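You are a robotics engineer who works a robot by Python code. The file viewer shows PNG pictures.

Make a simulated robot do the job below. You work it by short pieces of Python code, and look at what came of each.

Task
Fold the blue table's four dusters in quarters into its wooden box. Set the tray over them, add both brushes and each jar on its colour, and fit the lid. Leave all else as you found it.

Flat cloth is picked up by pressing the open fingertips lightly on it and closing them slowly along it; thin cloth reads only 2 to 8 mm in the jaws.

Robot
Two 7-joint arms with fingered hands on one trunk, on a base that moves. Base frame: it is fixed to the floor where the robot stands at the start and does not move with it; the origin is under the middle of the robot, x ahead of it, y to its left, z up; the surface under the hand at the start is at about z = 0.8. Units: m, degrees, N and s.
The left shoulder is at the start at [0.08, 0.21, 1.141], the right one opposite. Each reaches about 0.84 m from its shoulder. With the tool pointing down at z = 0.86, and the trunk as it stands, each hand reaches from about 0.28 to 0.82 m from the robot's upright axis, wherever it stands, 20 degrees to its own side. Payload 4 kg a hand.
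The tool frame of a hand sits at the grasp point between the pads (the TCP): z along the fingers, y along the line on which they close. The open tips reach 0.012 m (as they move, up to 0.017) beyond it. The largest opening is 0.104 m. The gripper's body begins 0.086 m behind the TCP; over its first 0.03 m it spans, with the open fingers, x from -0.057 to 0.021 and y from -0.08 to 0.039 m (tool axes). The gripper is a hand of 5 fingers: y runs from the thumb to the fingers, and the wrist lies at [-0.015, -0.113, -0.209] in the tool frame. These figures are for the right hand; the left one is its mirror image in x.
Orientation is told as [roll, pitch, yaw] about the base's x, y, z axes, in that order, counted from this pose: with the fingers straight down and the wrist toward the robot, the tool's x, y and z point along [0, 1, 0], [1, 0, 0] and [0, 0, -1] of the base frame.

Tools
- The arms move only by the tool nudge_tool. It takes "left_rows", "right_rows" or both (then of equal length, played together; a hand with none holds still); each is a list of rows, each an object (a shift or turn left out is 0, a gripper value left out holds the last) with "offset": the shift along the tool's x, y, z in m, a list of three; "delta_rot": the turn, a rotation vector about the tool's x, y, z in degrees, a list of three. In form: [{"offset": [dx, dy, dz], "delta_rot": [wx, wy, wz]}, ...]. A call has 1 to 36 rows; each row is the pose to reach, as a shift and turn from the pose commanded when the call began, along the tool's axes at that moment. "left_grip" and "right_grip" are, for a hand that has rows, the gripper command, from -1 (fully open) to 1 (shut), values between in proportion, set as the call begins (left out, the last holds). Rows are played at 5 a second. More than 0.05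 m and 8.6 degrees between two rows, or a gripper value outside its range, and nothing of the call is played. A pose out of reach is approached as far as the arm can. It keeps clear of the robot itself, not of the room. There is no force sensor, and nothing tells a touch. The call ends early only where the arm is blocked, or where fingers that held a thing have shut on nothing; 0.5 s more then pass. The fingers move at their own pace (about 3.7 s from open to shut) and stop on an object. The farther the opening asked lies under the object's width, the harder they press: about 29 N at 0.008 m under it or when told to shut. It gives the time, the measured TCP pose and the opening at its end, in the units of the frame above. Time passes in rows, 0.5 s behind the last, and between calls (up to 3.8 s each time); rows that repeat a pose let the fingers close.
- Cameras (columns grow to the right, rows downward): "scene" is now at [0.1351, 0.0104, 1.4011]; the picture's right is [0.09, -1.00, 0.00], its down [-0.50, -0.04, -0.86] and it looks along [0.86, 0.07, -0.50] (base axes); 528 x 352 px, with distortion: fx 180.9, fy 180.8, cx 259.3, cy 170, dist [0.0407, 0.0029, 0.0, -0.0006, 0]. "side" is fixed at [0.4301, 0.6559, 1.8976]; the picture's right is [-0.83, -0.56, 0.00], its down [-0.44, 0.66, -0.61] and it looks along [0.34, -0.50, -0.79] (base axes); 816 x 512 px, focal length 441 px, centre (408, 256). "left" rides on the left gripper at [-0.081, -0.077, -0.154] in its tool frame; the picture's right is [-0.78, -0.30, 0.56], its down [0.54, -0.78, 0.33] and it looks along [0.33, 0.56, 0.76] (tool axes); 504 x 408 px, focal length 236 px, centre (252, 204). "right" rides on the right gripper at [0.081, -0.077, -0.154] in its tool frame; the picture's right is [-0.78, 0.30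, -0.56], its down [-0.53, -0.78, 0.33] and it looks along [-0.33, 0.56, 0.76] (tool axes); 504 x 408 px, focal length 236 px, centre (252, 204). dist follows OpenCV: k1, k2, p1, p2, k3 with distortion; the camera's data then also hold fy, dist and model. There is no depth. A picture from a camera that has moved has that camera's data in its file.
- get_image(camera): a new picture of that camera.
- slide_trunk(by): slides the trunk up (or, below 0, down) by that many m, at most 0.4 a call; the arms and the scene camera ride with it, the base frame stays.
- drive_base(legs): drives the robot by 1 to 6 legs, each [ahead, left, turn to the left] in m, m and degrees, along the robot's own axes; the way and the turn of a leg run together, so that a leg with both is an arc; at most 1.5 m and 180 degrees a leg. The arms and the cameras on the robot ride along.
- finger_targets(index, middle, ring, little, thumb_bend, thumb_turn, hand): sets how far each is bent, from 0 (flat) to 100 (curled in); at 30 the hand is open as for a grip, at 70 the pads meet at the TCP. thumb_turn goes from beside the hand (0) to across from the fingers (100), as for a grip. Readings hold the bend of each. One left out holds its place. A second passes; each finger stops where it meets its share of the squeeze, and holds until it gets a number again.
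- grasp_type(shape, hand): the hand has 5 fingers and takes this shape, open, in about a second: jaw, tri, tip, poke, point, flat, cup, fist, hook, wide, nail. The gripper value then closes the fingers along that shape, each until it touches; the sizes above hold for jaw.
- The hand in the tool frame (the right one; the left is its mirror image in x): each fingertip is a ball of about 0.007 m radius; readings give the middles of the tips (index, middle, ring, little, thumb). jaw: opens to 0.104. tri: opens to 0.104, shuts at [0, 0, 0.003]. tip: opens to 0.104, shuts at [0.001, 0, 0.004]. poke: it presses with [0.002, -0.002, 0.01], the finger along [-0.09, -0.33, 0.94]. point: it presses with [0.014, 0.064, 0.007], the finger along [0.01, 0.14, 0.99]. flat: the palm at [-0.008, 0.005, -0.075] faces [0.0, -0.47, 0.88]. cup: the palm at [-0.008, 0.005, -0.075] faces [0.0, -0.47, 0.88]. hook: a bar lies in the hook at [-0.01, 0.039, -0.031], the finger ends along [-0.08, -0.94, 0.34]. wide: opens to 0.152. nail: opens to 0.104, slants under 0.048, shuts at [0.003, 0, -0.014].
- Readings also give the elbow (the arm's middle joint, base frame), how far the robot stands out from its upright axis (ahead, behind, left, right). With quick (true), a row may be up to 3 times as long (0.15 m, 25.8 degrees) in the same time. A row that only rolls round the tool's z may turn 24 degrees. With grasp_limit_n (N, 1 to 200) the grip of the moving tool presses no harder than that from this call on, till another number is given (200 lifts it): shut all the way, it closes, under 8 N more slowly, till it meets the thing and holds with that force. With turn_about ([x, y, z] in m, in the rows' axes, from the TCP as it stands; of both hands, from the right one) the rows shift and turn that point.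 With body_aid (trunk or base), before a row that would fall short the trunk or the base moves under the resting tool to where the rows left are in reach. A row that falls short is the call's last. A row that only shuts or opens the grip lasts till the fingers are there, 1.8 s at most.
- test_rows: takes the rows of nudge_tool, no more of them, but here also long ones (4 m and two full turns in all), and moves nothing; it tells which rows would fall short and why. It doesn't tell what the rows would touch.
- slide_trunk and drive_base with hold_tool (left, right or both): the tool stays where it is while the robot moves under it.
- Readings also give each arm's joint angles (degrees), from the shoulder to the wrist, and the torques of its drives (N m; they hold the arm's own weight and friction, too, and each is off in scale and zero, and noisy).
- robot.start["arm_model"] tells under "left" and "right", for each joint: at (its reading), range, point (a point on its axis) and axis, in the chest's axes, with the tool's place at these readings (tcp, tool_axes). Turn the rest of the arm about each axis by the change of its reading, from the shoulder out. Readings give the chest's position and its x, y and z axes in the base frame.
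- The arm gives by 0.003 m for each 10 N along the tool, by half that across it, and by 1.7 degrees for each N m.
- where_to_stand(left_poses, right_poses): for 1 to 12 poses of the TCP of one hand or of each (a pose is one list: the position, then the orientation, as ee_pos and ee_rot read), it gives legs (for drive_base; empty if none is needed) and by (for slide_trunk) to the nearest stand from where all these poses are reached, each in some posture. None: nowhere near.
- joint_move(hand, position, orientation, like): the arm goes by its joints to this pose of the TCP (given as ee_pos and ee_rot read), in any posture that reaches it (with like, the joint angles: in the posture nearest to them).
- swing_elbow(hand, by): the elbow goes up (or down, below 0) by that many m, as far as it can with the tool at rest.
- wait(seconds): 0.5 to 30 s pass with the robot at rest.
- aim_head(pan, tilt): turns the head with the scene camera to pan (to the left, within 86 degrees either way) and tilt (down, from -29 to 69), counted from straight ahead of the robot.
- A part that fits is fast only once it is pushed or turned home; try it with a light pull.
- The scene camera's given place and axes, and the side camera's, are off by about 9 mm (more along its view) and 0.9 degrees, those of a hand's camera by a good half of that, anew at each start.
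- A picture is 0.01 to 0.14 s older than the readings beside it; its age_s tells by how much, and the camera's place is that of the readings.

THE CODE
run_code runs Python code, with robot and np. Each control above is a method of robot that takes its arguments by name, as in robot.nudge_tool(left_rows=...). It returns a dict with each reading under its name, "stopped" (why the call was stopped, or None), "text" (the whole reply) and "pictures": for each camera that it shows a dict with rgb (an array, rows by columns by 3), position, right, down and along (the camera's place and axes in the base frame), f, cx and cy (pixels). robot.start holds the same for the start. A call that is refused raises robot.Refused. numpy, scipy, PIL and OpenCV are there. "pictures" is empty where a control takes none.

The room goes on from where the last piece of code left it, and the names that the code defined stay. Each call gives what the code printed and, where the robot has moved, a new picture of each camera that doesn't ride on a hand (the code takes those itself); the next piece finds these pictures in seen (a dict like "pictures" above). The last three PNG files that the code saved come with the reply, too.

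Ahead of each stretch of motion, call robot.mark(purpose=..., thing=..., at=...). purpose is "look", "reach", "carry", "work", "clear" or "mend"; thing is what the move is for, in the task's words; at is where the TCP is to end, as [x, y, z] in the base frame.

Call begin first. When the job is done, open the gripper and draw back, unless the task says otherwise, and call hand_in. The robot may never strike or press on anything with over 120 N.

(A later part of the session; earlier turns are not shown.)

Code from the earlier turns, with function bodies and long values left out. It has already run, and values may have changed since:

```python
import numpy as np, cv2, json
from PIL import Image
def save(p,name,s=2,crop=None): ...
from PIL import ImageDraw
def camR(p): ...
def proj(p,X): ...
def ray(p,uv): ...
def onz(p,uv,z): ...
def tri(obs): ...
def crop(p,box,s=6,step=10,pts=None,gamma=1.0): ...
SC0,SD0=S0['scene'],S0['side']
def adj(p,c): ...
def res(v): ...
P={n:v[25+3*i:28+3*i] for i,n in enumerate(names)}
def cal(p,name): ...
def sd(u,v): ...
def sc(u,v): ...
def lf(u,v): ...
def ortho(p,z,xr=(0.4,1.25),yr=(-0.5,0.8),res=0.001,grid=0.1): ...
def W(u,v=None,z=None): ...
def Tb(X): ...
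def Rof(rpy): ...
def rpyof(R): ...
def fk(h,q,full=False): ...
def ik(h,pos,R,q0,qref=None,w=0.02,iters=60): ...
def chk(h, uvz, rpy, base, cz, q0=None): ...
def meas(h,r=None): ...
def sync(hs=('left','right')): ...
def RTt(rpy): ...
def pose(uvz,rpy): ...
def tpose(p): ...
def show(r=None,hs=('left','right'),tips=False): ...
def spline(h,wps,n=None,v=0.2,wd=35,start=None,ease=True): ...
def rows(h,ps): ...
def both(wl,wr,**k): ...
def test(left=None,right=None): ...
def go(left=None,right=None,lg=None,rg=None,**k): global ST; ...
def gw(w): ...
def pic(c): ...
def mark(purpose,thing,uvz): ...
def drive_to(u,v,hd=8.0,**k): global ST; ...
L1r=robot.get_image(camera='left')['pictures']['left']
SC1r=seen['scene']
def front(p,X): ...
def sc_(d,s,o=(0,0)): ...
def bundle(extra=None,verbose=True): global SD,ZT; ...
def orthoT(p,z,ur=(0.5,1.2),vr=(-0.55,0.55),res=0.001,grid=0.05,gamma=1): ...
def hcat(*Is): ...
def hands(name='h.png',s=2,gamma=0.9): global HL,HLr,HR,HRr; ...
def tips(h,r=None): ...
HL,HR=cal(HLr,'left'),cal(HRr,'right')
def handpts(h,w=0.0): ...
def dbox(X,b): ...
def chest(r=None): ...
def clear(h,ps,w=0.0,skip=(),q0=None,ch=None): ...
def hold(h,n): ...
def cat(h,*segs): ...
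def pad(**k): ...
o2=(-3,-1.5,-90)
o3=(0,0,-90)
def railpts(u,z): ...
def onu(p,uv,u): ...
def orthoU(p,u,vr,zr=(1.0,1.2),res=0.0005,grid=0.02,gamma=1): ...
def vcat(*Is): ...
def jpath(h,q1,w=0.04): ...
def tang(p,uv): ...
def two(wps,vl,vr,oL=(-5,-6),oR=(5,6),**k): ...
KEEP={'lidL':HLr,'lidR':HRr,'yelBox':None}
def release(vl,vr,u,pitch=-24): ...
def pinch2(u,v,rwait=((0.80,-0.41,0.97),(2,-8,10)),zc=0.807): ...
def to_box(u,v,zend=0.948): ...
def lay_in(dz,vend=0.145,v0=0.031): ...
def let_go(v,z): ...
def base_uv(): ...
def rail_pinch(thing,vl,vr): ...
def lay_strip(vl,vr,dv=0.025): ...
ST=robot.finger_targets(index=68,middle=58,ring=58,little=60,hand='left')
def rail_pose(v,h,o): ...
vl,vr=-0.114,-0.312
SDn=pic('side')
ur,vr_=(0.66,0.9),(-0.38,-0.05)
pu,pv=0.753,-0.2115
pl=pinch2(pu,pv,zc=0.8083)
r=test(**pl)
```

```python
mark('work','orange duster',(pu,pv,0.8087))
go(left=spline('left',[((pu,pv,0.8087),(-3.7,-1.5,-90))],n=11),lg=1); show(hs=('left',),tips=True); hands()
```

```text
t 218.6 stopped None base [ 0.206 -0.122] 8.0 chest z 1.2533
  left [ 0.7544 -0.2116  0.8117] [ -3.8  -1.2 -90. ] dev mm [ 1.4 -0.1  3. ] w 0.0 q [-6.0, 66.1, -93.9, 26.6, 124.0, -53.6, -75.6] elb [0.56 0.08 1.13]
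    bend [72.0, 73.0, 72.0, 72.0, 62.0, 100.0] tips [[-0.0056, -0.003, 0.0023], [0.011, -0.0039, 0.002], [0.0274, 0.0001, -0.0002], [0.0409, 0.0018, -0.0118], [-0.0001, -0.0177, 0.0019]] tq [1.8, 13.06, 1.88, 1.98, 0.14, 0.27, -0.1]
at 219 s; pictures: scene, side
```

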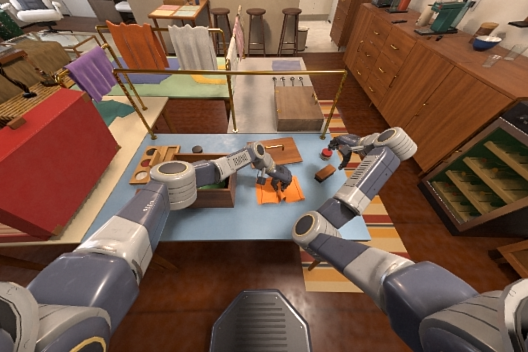

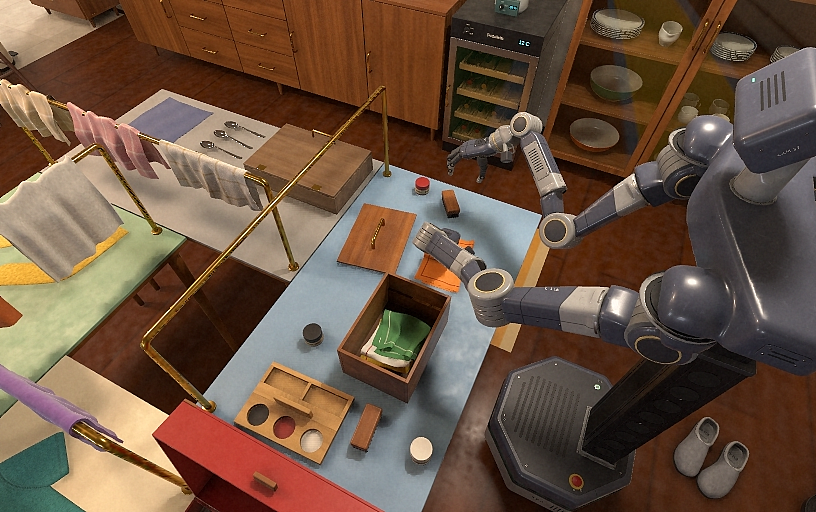

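View /workdir/runs/start0/h.png

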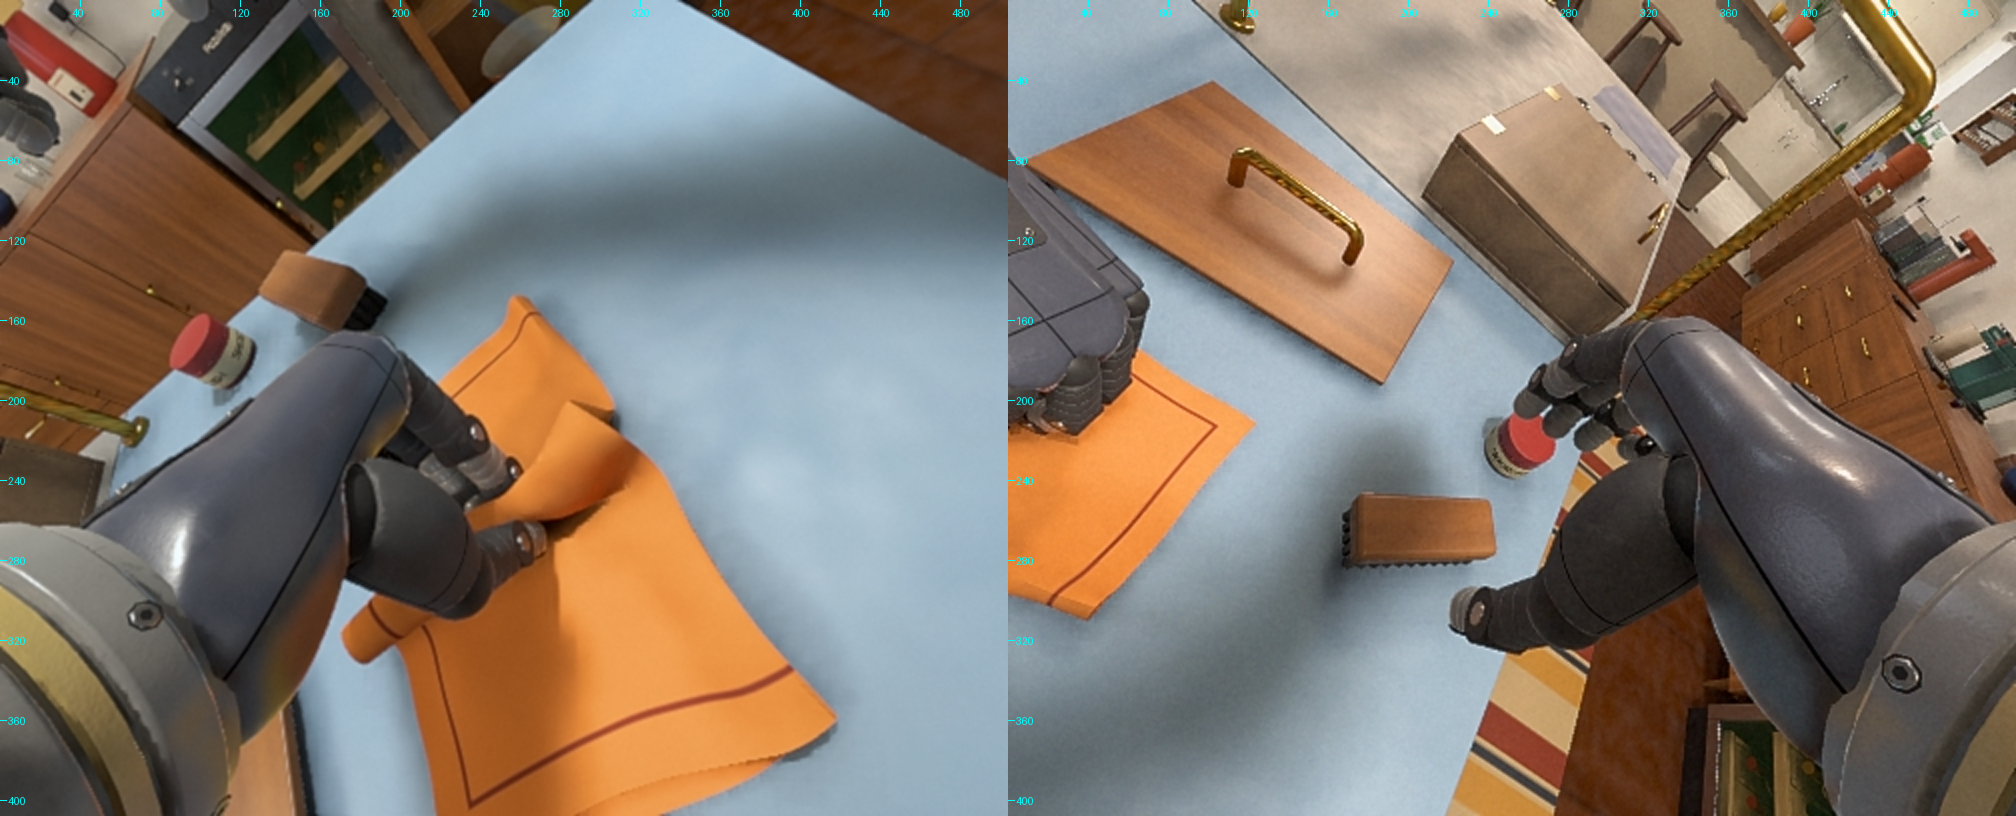

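```python
KEEP['brushR2']=HRr; KEEP['brushR2_L']=HLr
pl=cat('left',([((pu,pv,0.88),o2),((pu+0.002,pv+0.02,0.98),(-1,0,-90)),((0.762,-0.13,1.06),o3),((0.764,-0.04,1.08),o3),((0.765,0.034,1.04),o3),((0.765,0.036,0.975),o3)],dict(v=0.14)))
clear('left',pl)
r=test(left=pl)
if 'every row is in reach' in r['text']:
    mark('carry','orange duster',(0.765,0.036,0.975))
    go(left=pl); show(hs=('left',)); hands()
    hcat(crop(pic('scene'),(150,125,260,215),8,10,gamma=0.9),crop(HL,(160,140,420,408),3,20,gamma=0.9)).save('a.png')
```

```text
left ikerr 0.000 q [35.0, 70.0, -71.0, 60.0, 98.0, -83.0, -71.0] {'table': (0.011, 0, [0.011, 0.007, 0.003])}
every row is in reach
left fingertips at the last pose, as now bent (base frame): [[0.746, 0.144, 0.973], [0.763, 0.148, 0.973], [0.78, 0.146, 0.975], [0.794, 0.146, 0.987], [0.749, 0.16, 0.973]]
t 224.5 stopped None base [ 0.206 -0.122] 8.0 chest z 1.2534
  left [0.7655 0.0365 0.9756] [  0.    0.1 -90. ] dev mm [0.5 0.5 0.6] w 0.0 q [37.6, 84.1, -95.1, 61.2, 122.9, -69.8, -74.9] elb [0.51 0.29 1.22]
at 226 s; pictures: scene, side, a.png
```

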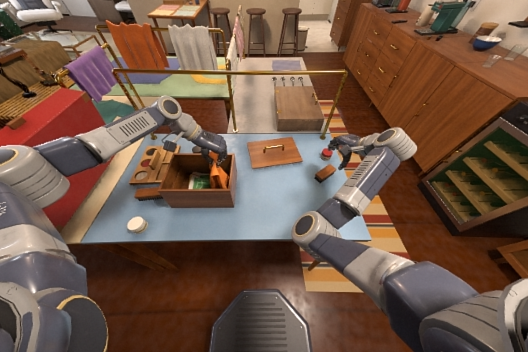

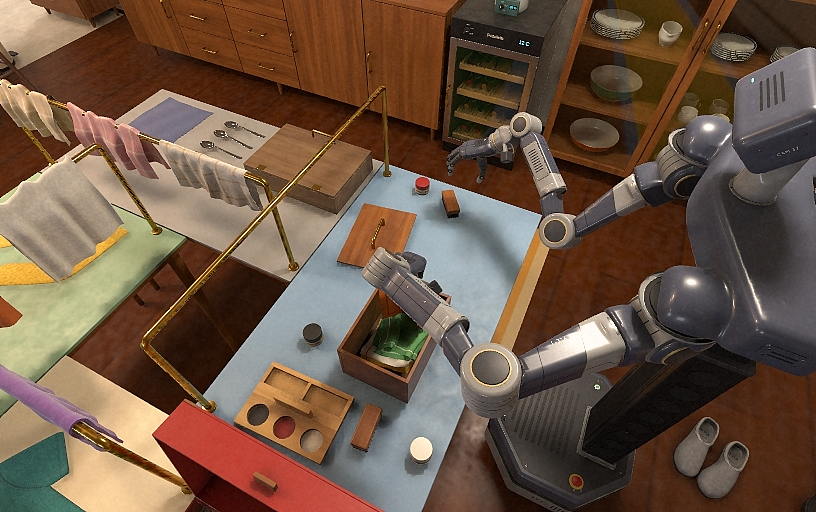

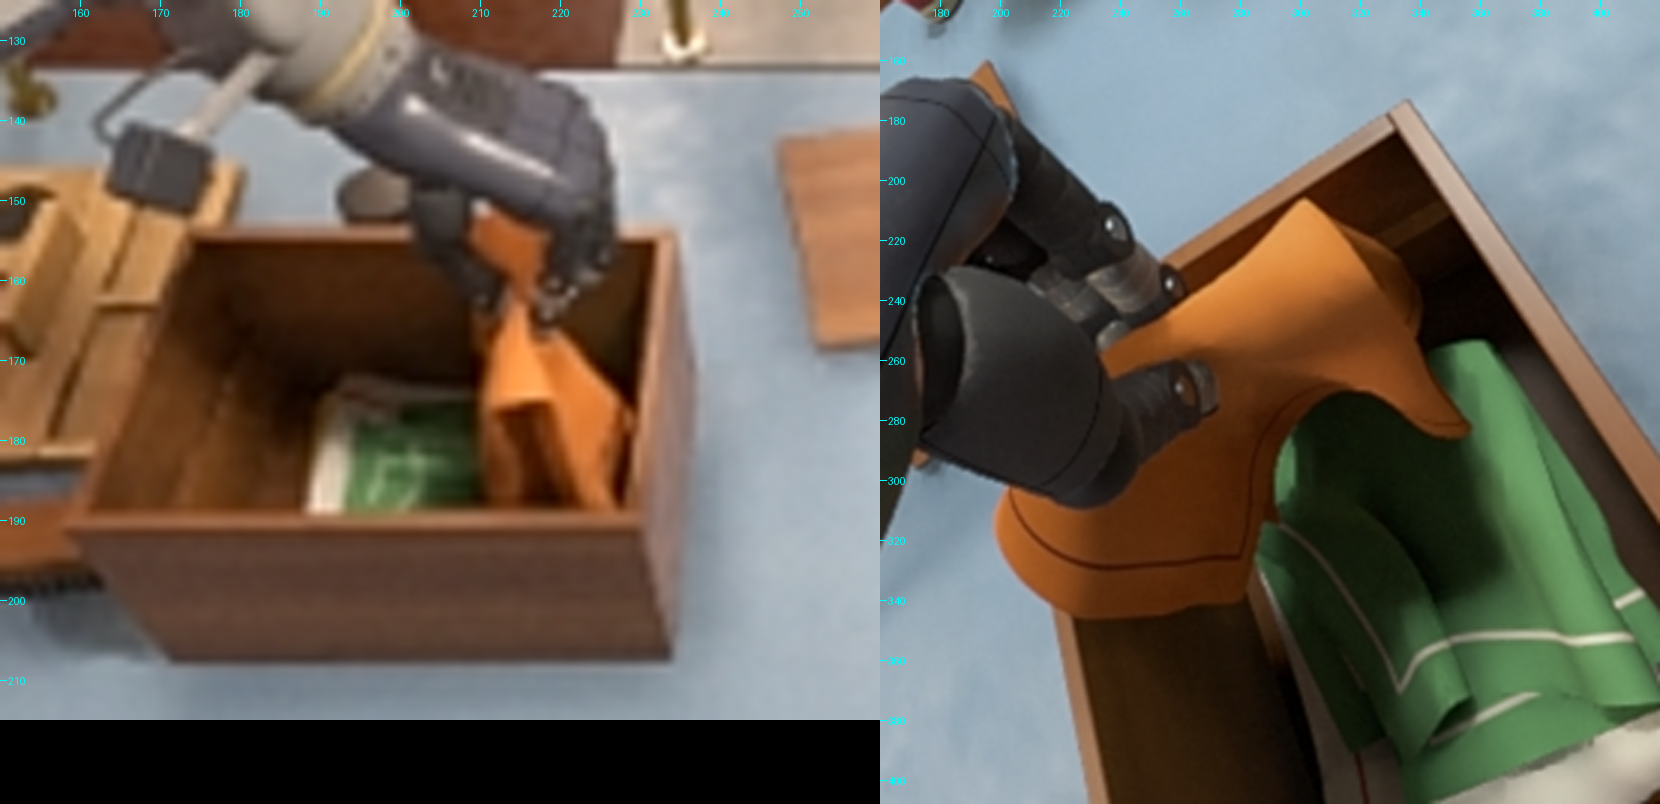

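```python
pl=spline('left',[((0.765,0.028,0.955),o3),((0.765,0.06,0.935),o3),((0.765,0.105,0.908),(0,-1,-90)),((0.765,0.148,0.882),(0,-2,-90)),((0.765,0.163,0.862),o3)],v=0.1)
clear('left',pl)
mark('carry','orange duster',(0.765,0.163,0.862))
go(left=pl); show(hs=('left',)); hands()
hcat(crop(pic('scene'),(150,125,260,215),8,10,gamma=0.9),crop(HL,(160,120,420,408),3,20,gamma=0.8)).save('a.png')
```

```text
left ikerr 0.000 q [40.0, 65.0, -74.0, 37.0, 99.0, -83.0, -100.0] {'boxR': (0.024, 1, [0.011, 0.007, 0.003]), 'boxL': (0.023, 11, [-0.0, -0.035, -0.08])}
t 228.6 stopped None base [ 0.206 -0.122] 8.0 chest z 1.2534
  left [0.7654 0.1636 0.8617] [  0.1   0.2 -90. ] dev mm [ 0.4  0.6 -0.3] w 0.0 q [41.4, 72.0, -96.2, 39.1, 121.2, -75.8, -101.3] elb [0.49 0.29 1.16]
at 229 s; pictures: scene, side, a.png
```

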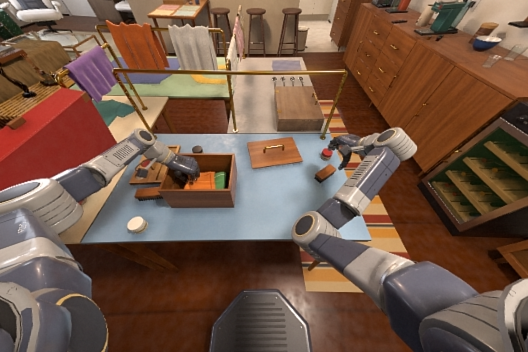

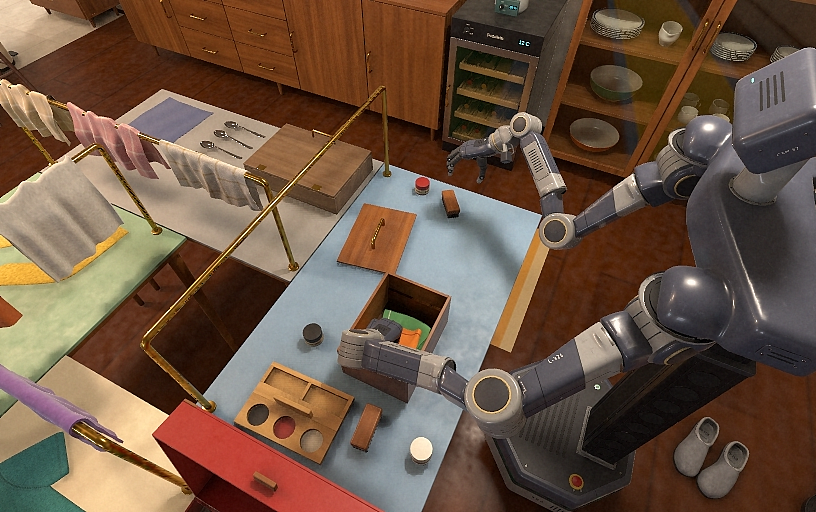

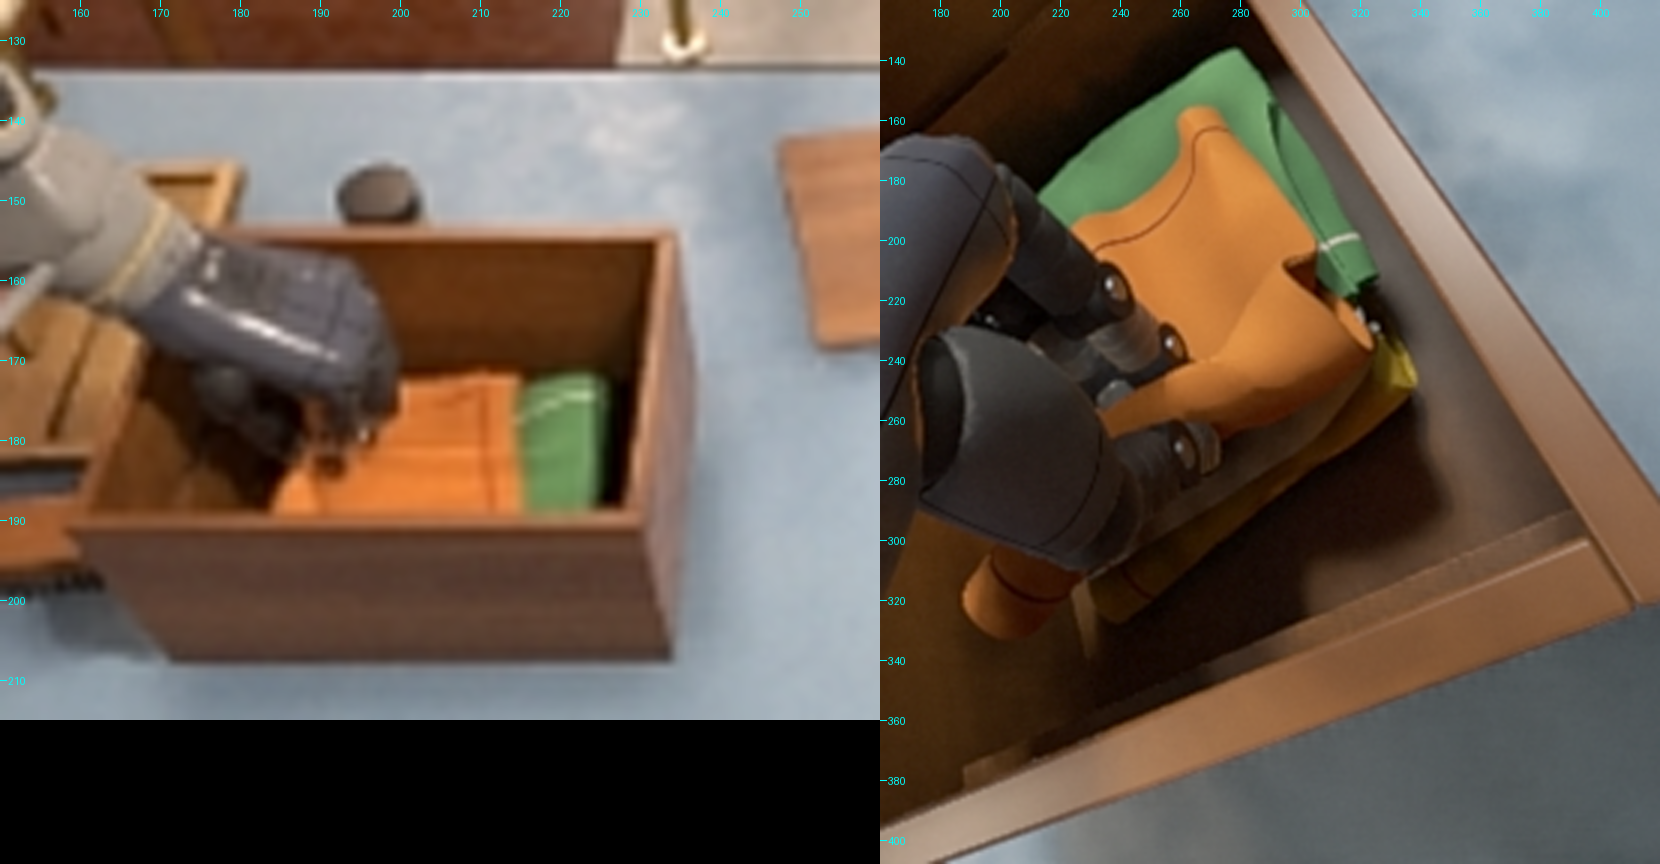

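```python
pl=cat('left',4,([((0.765,0.172,0.877),o3),((0.765,0.182,0.905),o3),((0.765,0.18,0.945),o3),((0.765,0.165,0.995),o3)],dict(v=0.11)))
clear('left',pl,0.04)
mark('clear','orange duster',(0.765,0.165,0.995))
go(left=pl,lg=gw(0.042)); show(hs=('left',)); hands()
hcat(crop(pic('scene'),(150,130,260,215),8,10,gamma=1),crop(HL,(220,160,420,390),4,20,gamma=0.8)).save('a.png')
orthoT(HL,0.84,(0.66,0.89),(-0.03,0.27),0.0004,gamma=0.8).save('b.png')
```

```text
left ikerr 0.000 q [45.0, 76.0, -72.0, 50.0, 105.0, -92.0, -86.0] {'boxL': (0.009, 5, [-0.0, -0.039, -0.05])}
t 232.5 stopped None base [ 0.206 -0.122] 8.0 chest z 1.2537
  left [0.7649 0.1656 0.9958] [  0.1   0.2 -90. ] dev mm [-0.1  0.6  0.8] w 0.0437 q [46.6, 85.7, -92.6, 51.1, 125.2, -83.2, -89.4] elb [0.48 0.32 1.23]
at 232 s; pictures: scene, side, a.png, b.png
```

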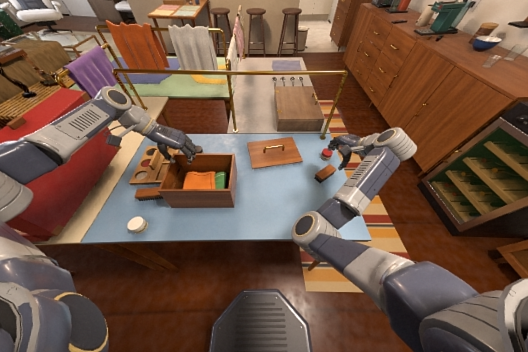

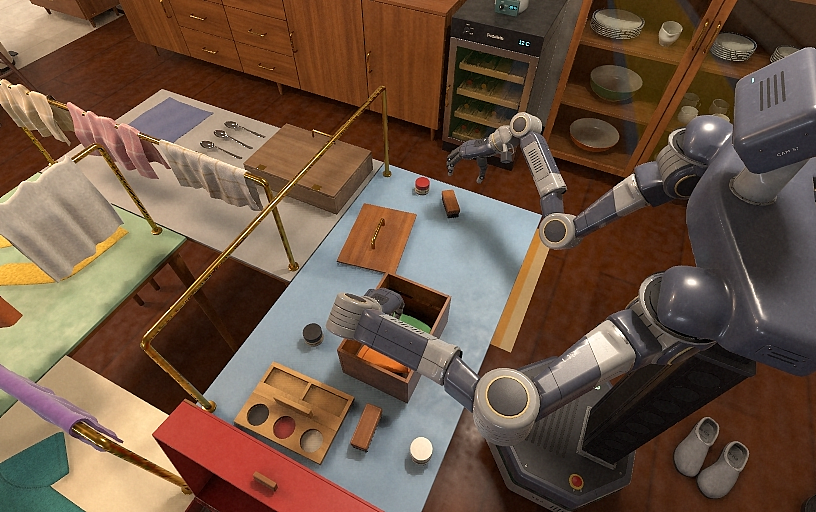

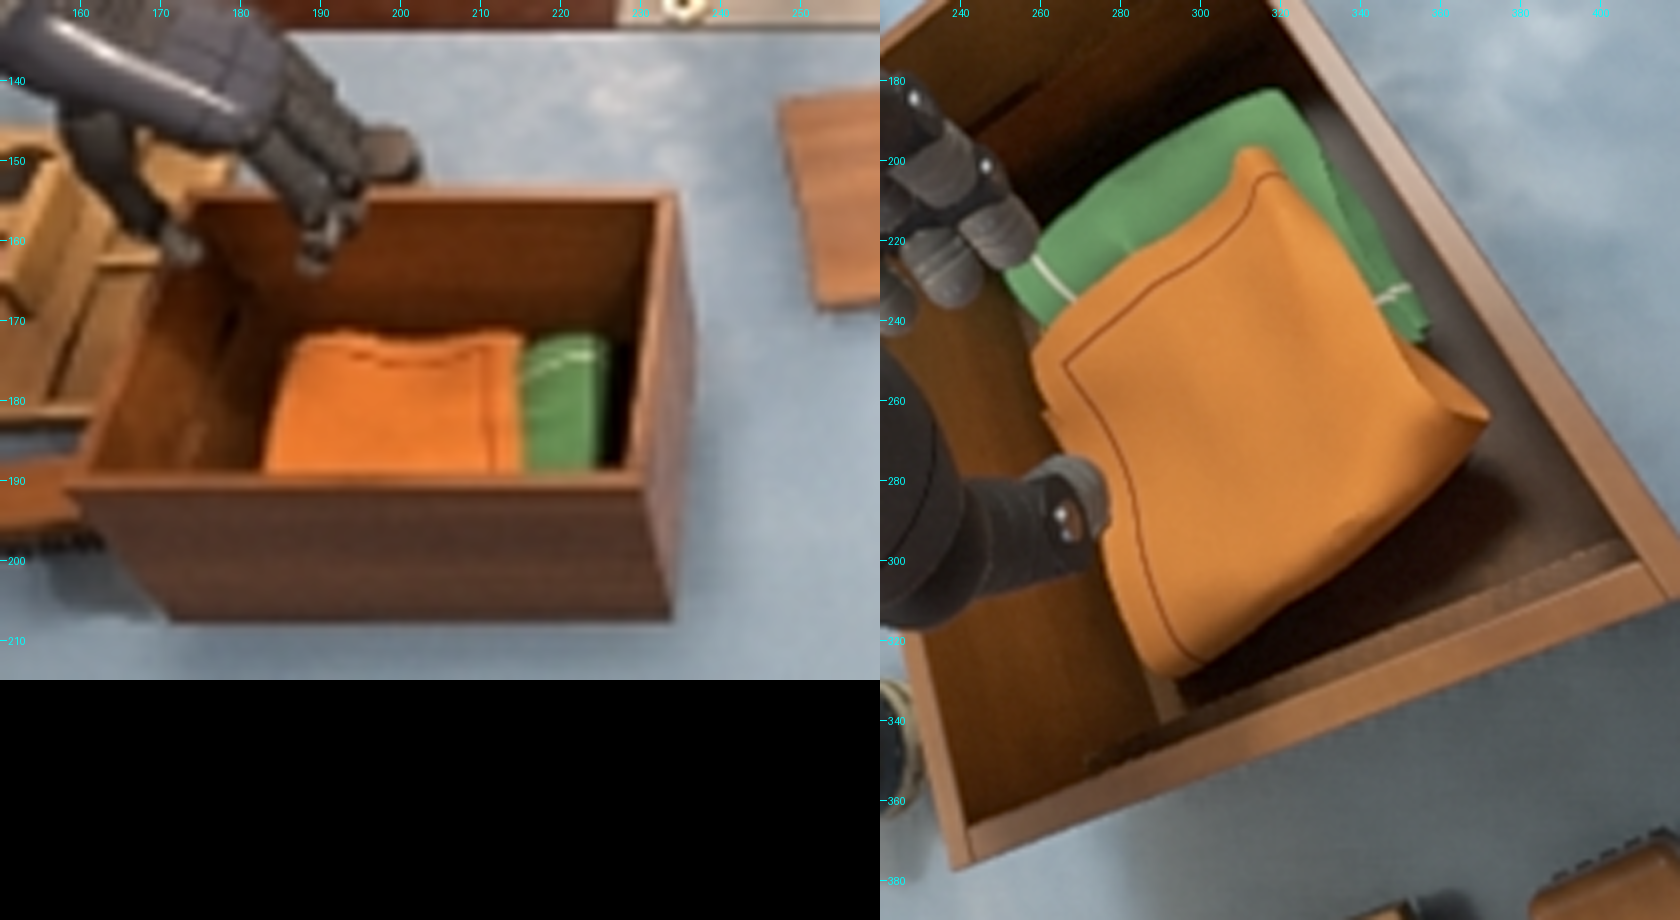

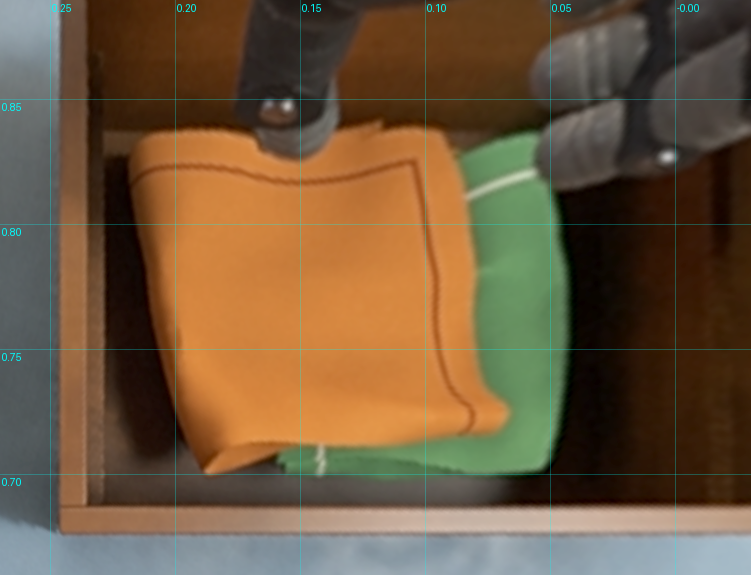

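```python
KEEP['pile_L']=HLr
ur,vr_=(0.77,1.06),(0.27,0.50)
hcat(*[orthoT(cal(p,c),0.811,ur,vr_,0.0005,grid=0.02) for c,p in (('side',SD0),('left',L1r),('left',KEEP['or2_L']),('scene',KEEP['or_S']))]).save('a.png')
hcat(crop(cal(L1r,'left'),(215,190,325,310),7,10),crop(cal(SD0,'side'),(260,380,330,430),12,10)).save('b.png')
crop(cal(KEEP['g_L'],'left'),(175,290,290,408),8,10).save('c.png')
```

```text
at 232 s; pictures: a.png, b.png, c.png
```

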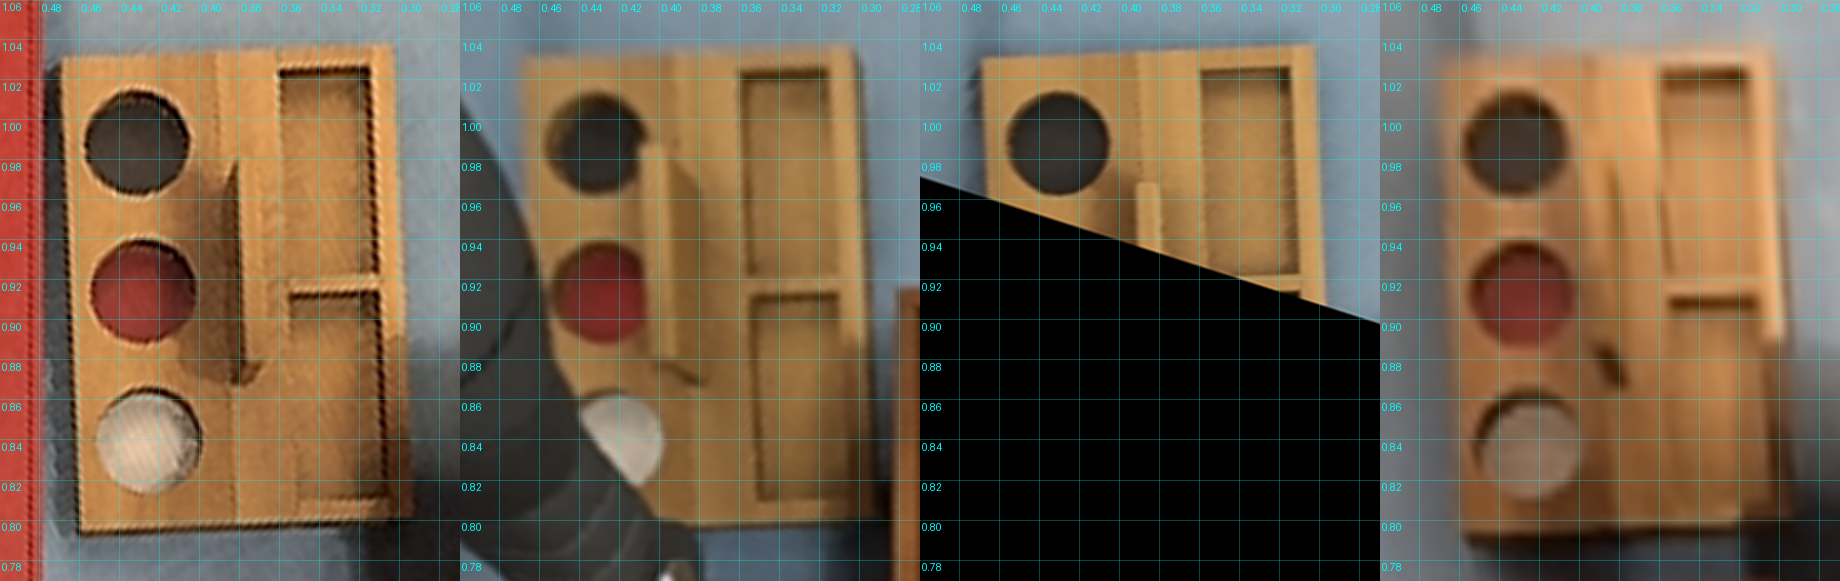

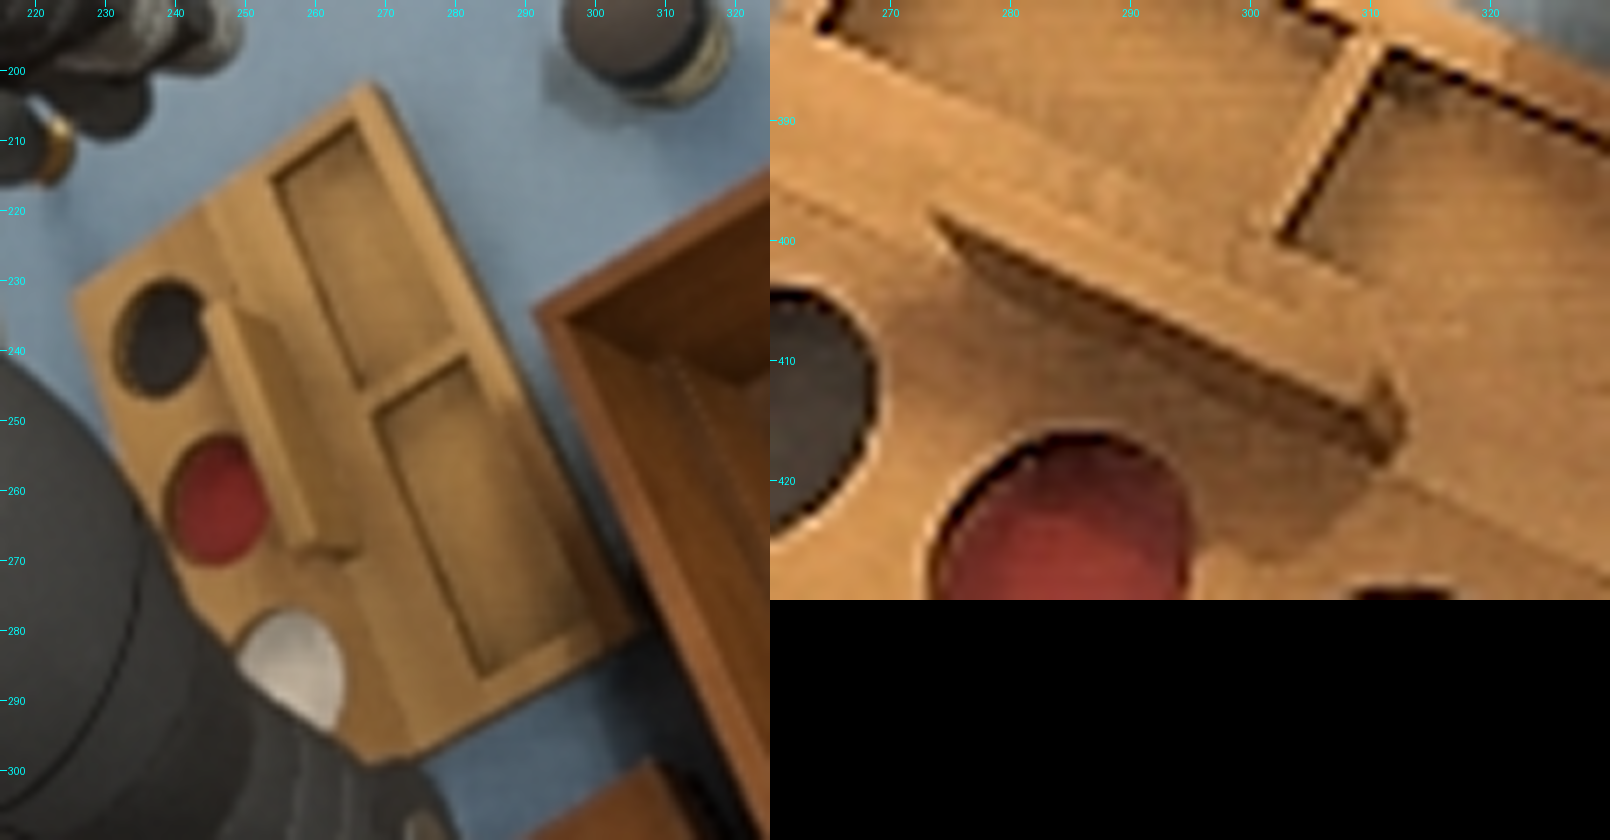

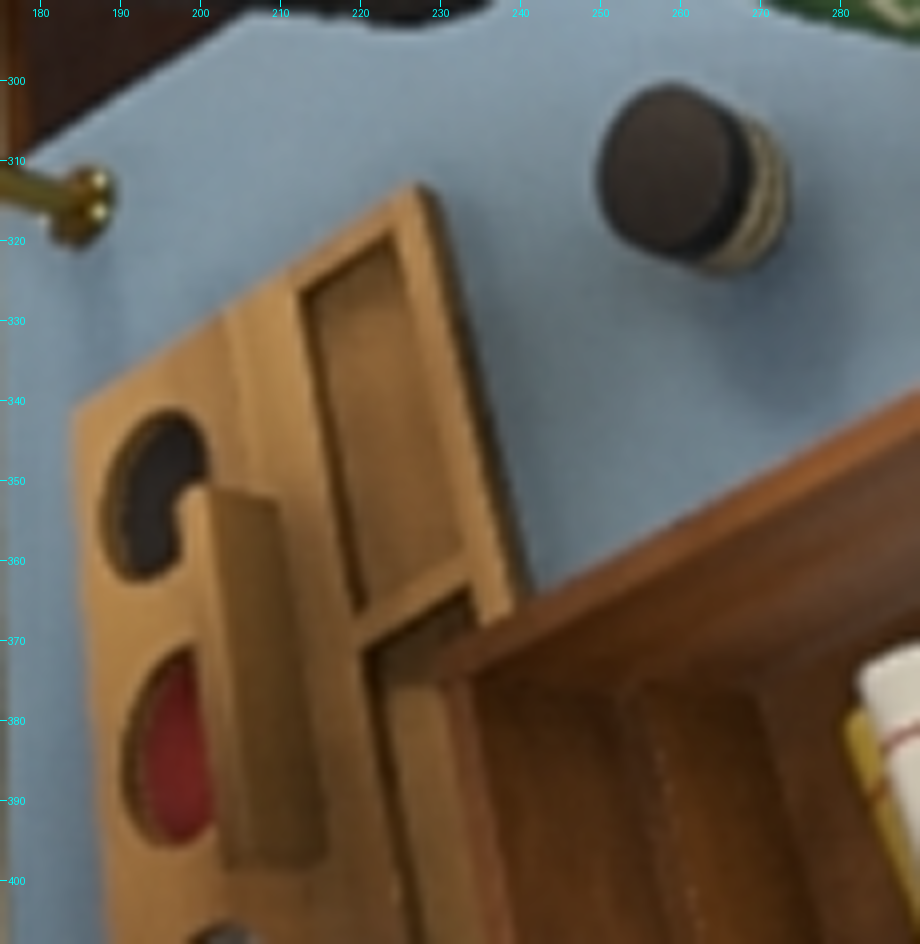

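```python
L1c=cal(L1r,'left'); gL=cal(KEEP['g_L'],'left'); S0c=cal(SD0,'side')
f7=lambda a,b:(215+a/7,190+b/7); f12=lambda a,b:(260+(a-770)/12,380+b/12); f8=lambda a,b:(175+a/8,290+b/8)
for n,o in {'finFL':[(L1c,f7(200,313)),(S0c,f12(930,208)),(gL,f8(176,505))],'finFR':[(L1c,f7(228,302)),(gL,f8(208,487))],'finNL':[(L1c,f7(292,560)),(S0c,f12(1360,412))],'finNR':[(L1c,f7(318,547)),(S0c,f12(1385,372))],
 'black top':[(S0c,(190+736/6,310+131/6)),(gL,f8(665,168)),(cal(KEEP['or2_R'],'right'),((1224-1008)/2,739/2))],
 'white top':[(S0c,(190+1388/6,310+831/6)),(cal(SC1r,'scene'),(110+164/5,60+835/5))],
 'red top':[(S0c,(320+512/5,150+160/5)),(cal(KEEP['lidR'],'right'),((1329-1008)/2,698/2)),(cal(KEEP['g_R'],'right'),((1533-1008)/2,662/2))]}.items():
    X,e=tri(o); P[n]=X; print(n,Tb(X).round(4),e)
bR=cal(KEEP['brushR2'],'right'); bL=cal(KEEP['brushR2_L'],'left'); gR=cal(KEEP['g_R'],'right')
hcat(crop(bR,(160,195,290,300),6,10,gamma=0.8),crop(bL,(75,115,205,205),6,10,gamma=0.8)).save('a.png')
hcat(crop(gR,(195,310,285,408),7,10,gamma=0.8),crop(S0c,(405,170,470,225),10,10,gamma=0.8)).save('b.png')
hcat(crop(bR,(90,60,200,145),7,10),crop(cal(KEEP['lidL'],'left'),(310,290,390,360),9,10)).save('c.png')
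```

```text
finFL [0.964  0.3888 0.8505] [[0.0, 0.3], [-0.0, -0.1], [-0.0, -0.3]]
finFR [0.9642 0.3774 0.8477] [[-0.1, -0.0], [0.1, 0.0]]
finNL [0.8648 0.385  0.8486] [[-0.2, -0.4], [0.3, 0.3]]
finNR [0.8658 0.3758 0.8451] [[-0.2, -0.4], [0.4, 0.3]]
black top [0.983  0.1974 0.8354] [[-0.3, 0.3], [-0.1, 0.2], [0.7, 0.2]]
white top [0.6007 0.3367 0.8388] [[0.0, 0.1], [0.0, -0.0]]
red top [ 0.9604 -0.4512  0.8366] [[0.0, 0.7], [-0.7, -0.2], [1.5, -0.1]]
at 232 s; pictures: a.png, b.png, c.png
```

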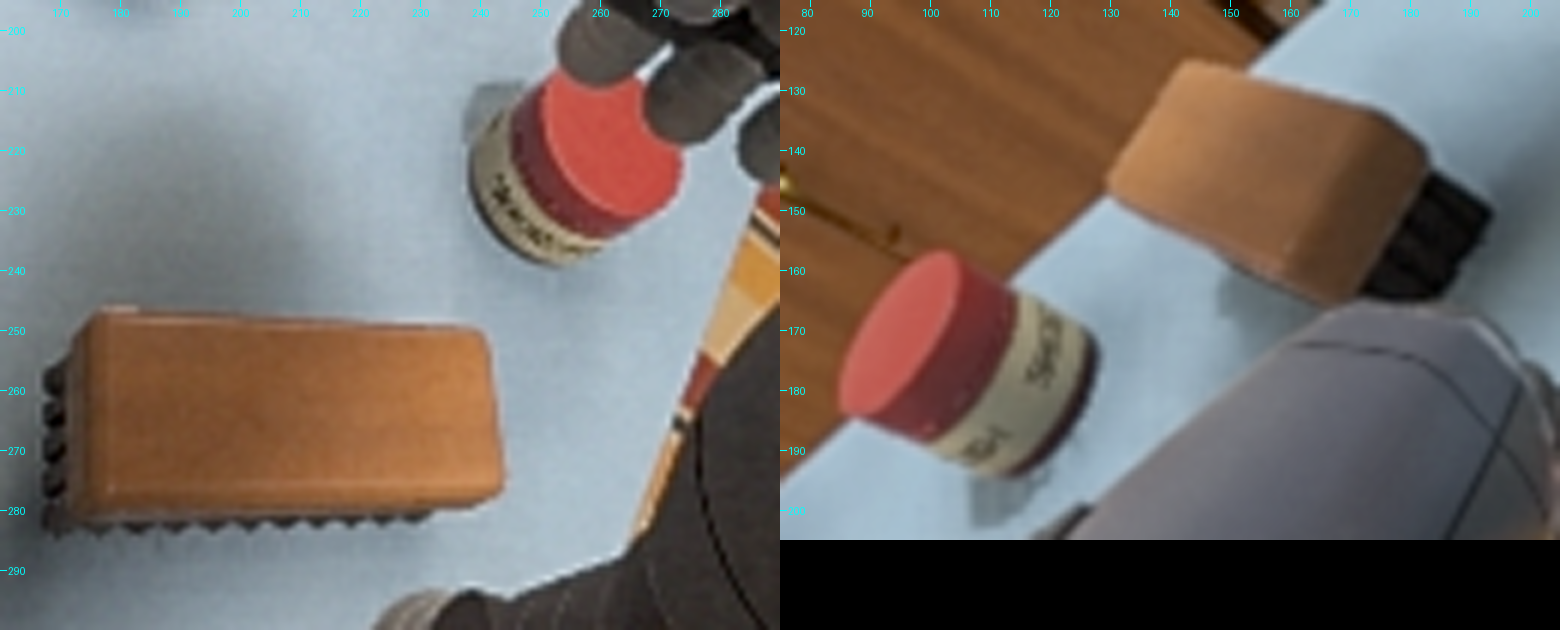

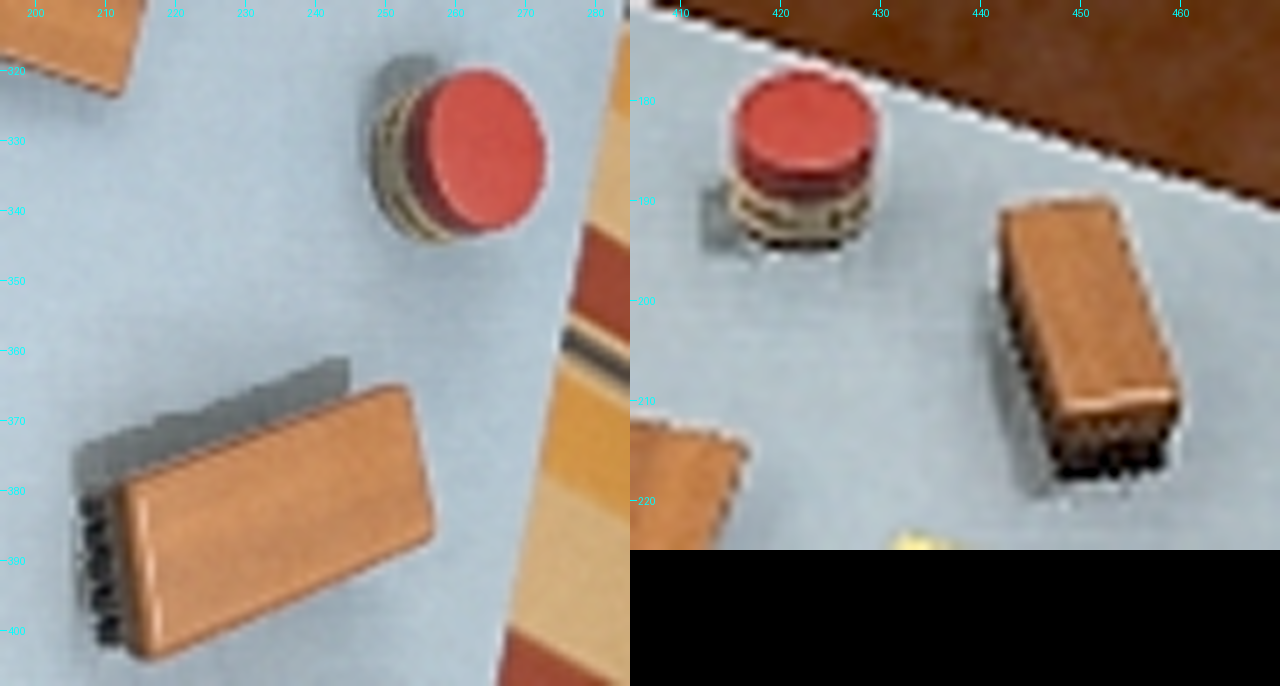

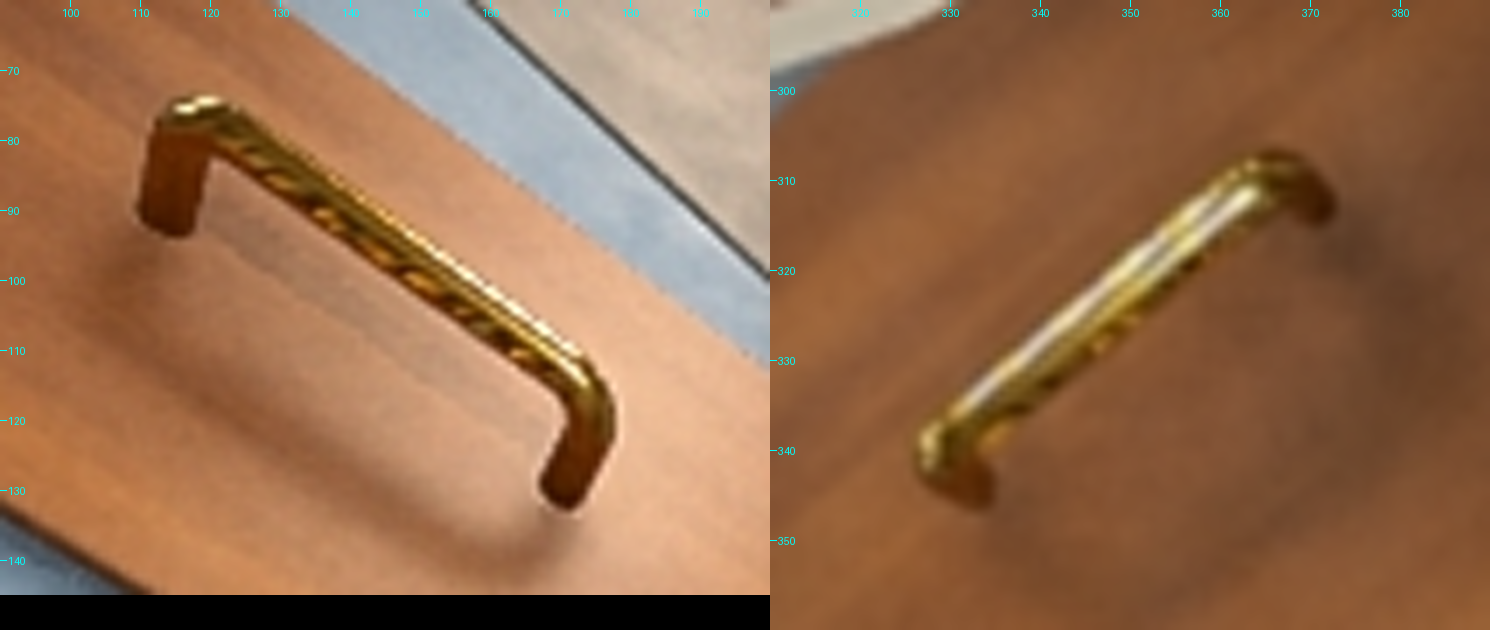

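```python
def ortho_tool(p,pose_,x,yr=(-0.1,0.1),zr=(-0.12,0.03),res=0.00025):
    zs=np.arange(zr[0],zr[1],res); ys=np.arange(yr[0],yr[1],res)
    YY,ZZ=np.meshgrid(ys,zs); X=np.stack([np.full(YY.size,x),YY.ravel(),ZZ.ravel()],1)@pose_[1].T+pose_[0]
    uv=proj(p,X).astype(np.float32)-0.5; uv[((X-p['position'])@p['along'])<0.01]=-10
    im=cv2.remap(np.ascontiguousarray(p['rgb']),uv[:,0].reshape(YY.shape),uv[:,1].reshape(YY.shape),cv2.INTER_CUBIC)
    im=(255*(im/255.)**0.7).astype(np.uint8)
    I=Image.fromarray(im); d=ImageDraw.Draw(I,'RGBA')
    for z in np.arange(-0.12,0.03,0.01):
        r=(z-zr[0])/res; d.line([(0,r),(I.width,r)],fill=(0,255,255,50)); d.text((2,r+1),'%.2f'%z,fill=(0,255,255,255))
    for y in np.arange(-0.1,0.1,0.01):
        c=(y-yr[0])/res; d.line([(c,0),(c,I.height)],fill=(0,255,255,50)); d.text((c+2,2),'%.2f'%y,fill=(0,255,255,255))
    return I,d
pR=meas('right'); pLft=meas('left'); hands()
I1,_=ortho_tool(HL,pR,0.004); I2,_=ortho_tool(HR,pR,0.012); I3,_=ortho_tool(HL,pLft,-0.012); I4,_=ortho_tool(pic('scene'),pLft,-0.004)
print(ST['right_fingertips'],ST['left_fingertips'])
vcat(hcat(I1,I2),hcat(I4,I3)).save('a.png')
```

```text
[[0.0063, 0.0441, 0.0037], [-0.0108, 0.0441, 0.0043], [-0.0274, 0.0445, 0.0002], [-0.0418, 0.0449, -0.0135], [-0.0007, -0.0456, 0.0029]] [[-0.0064, 0.0282, 0.0036], [0.0111, 0.0271, 0.0043], [0.0279, 0.0288, 0.0008], [0.043, 0.031, -0.0115], [0.0002, -0.0304, 0.003]]
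at 232 s; pictures: a.png
```

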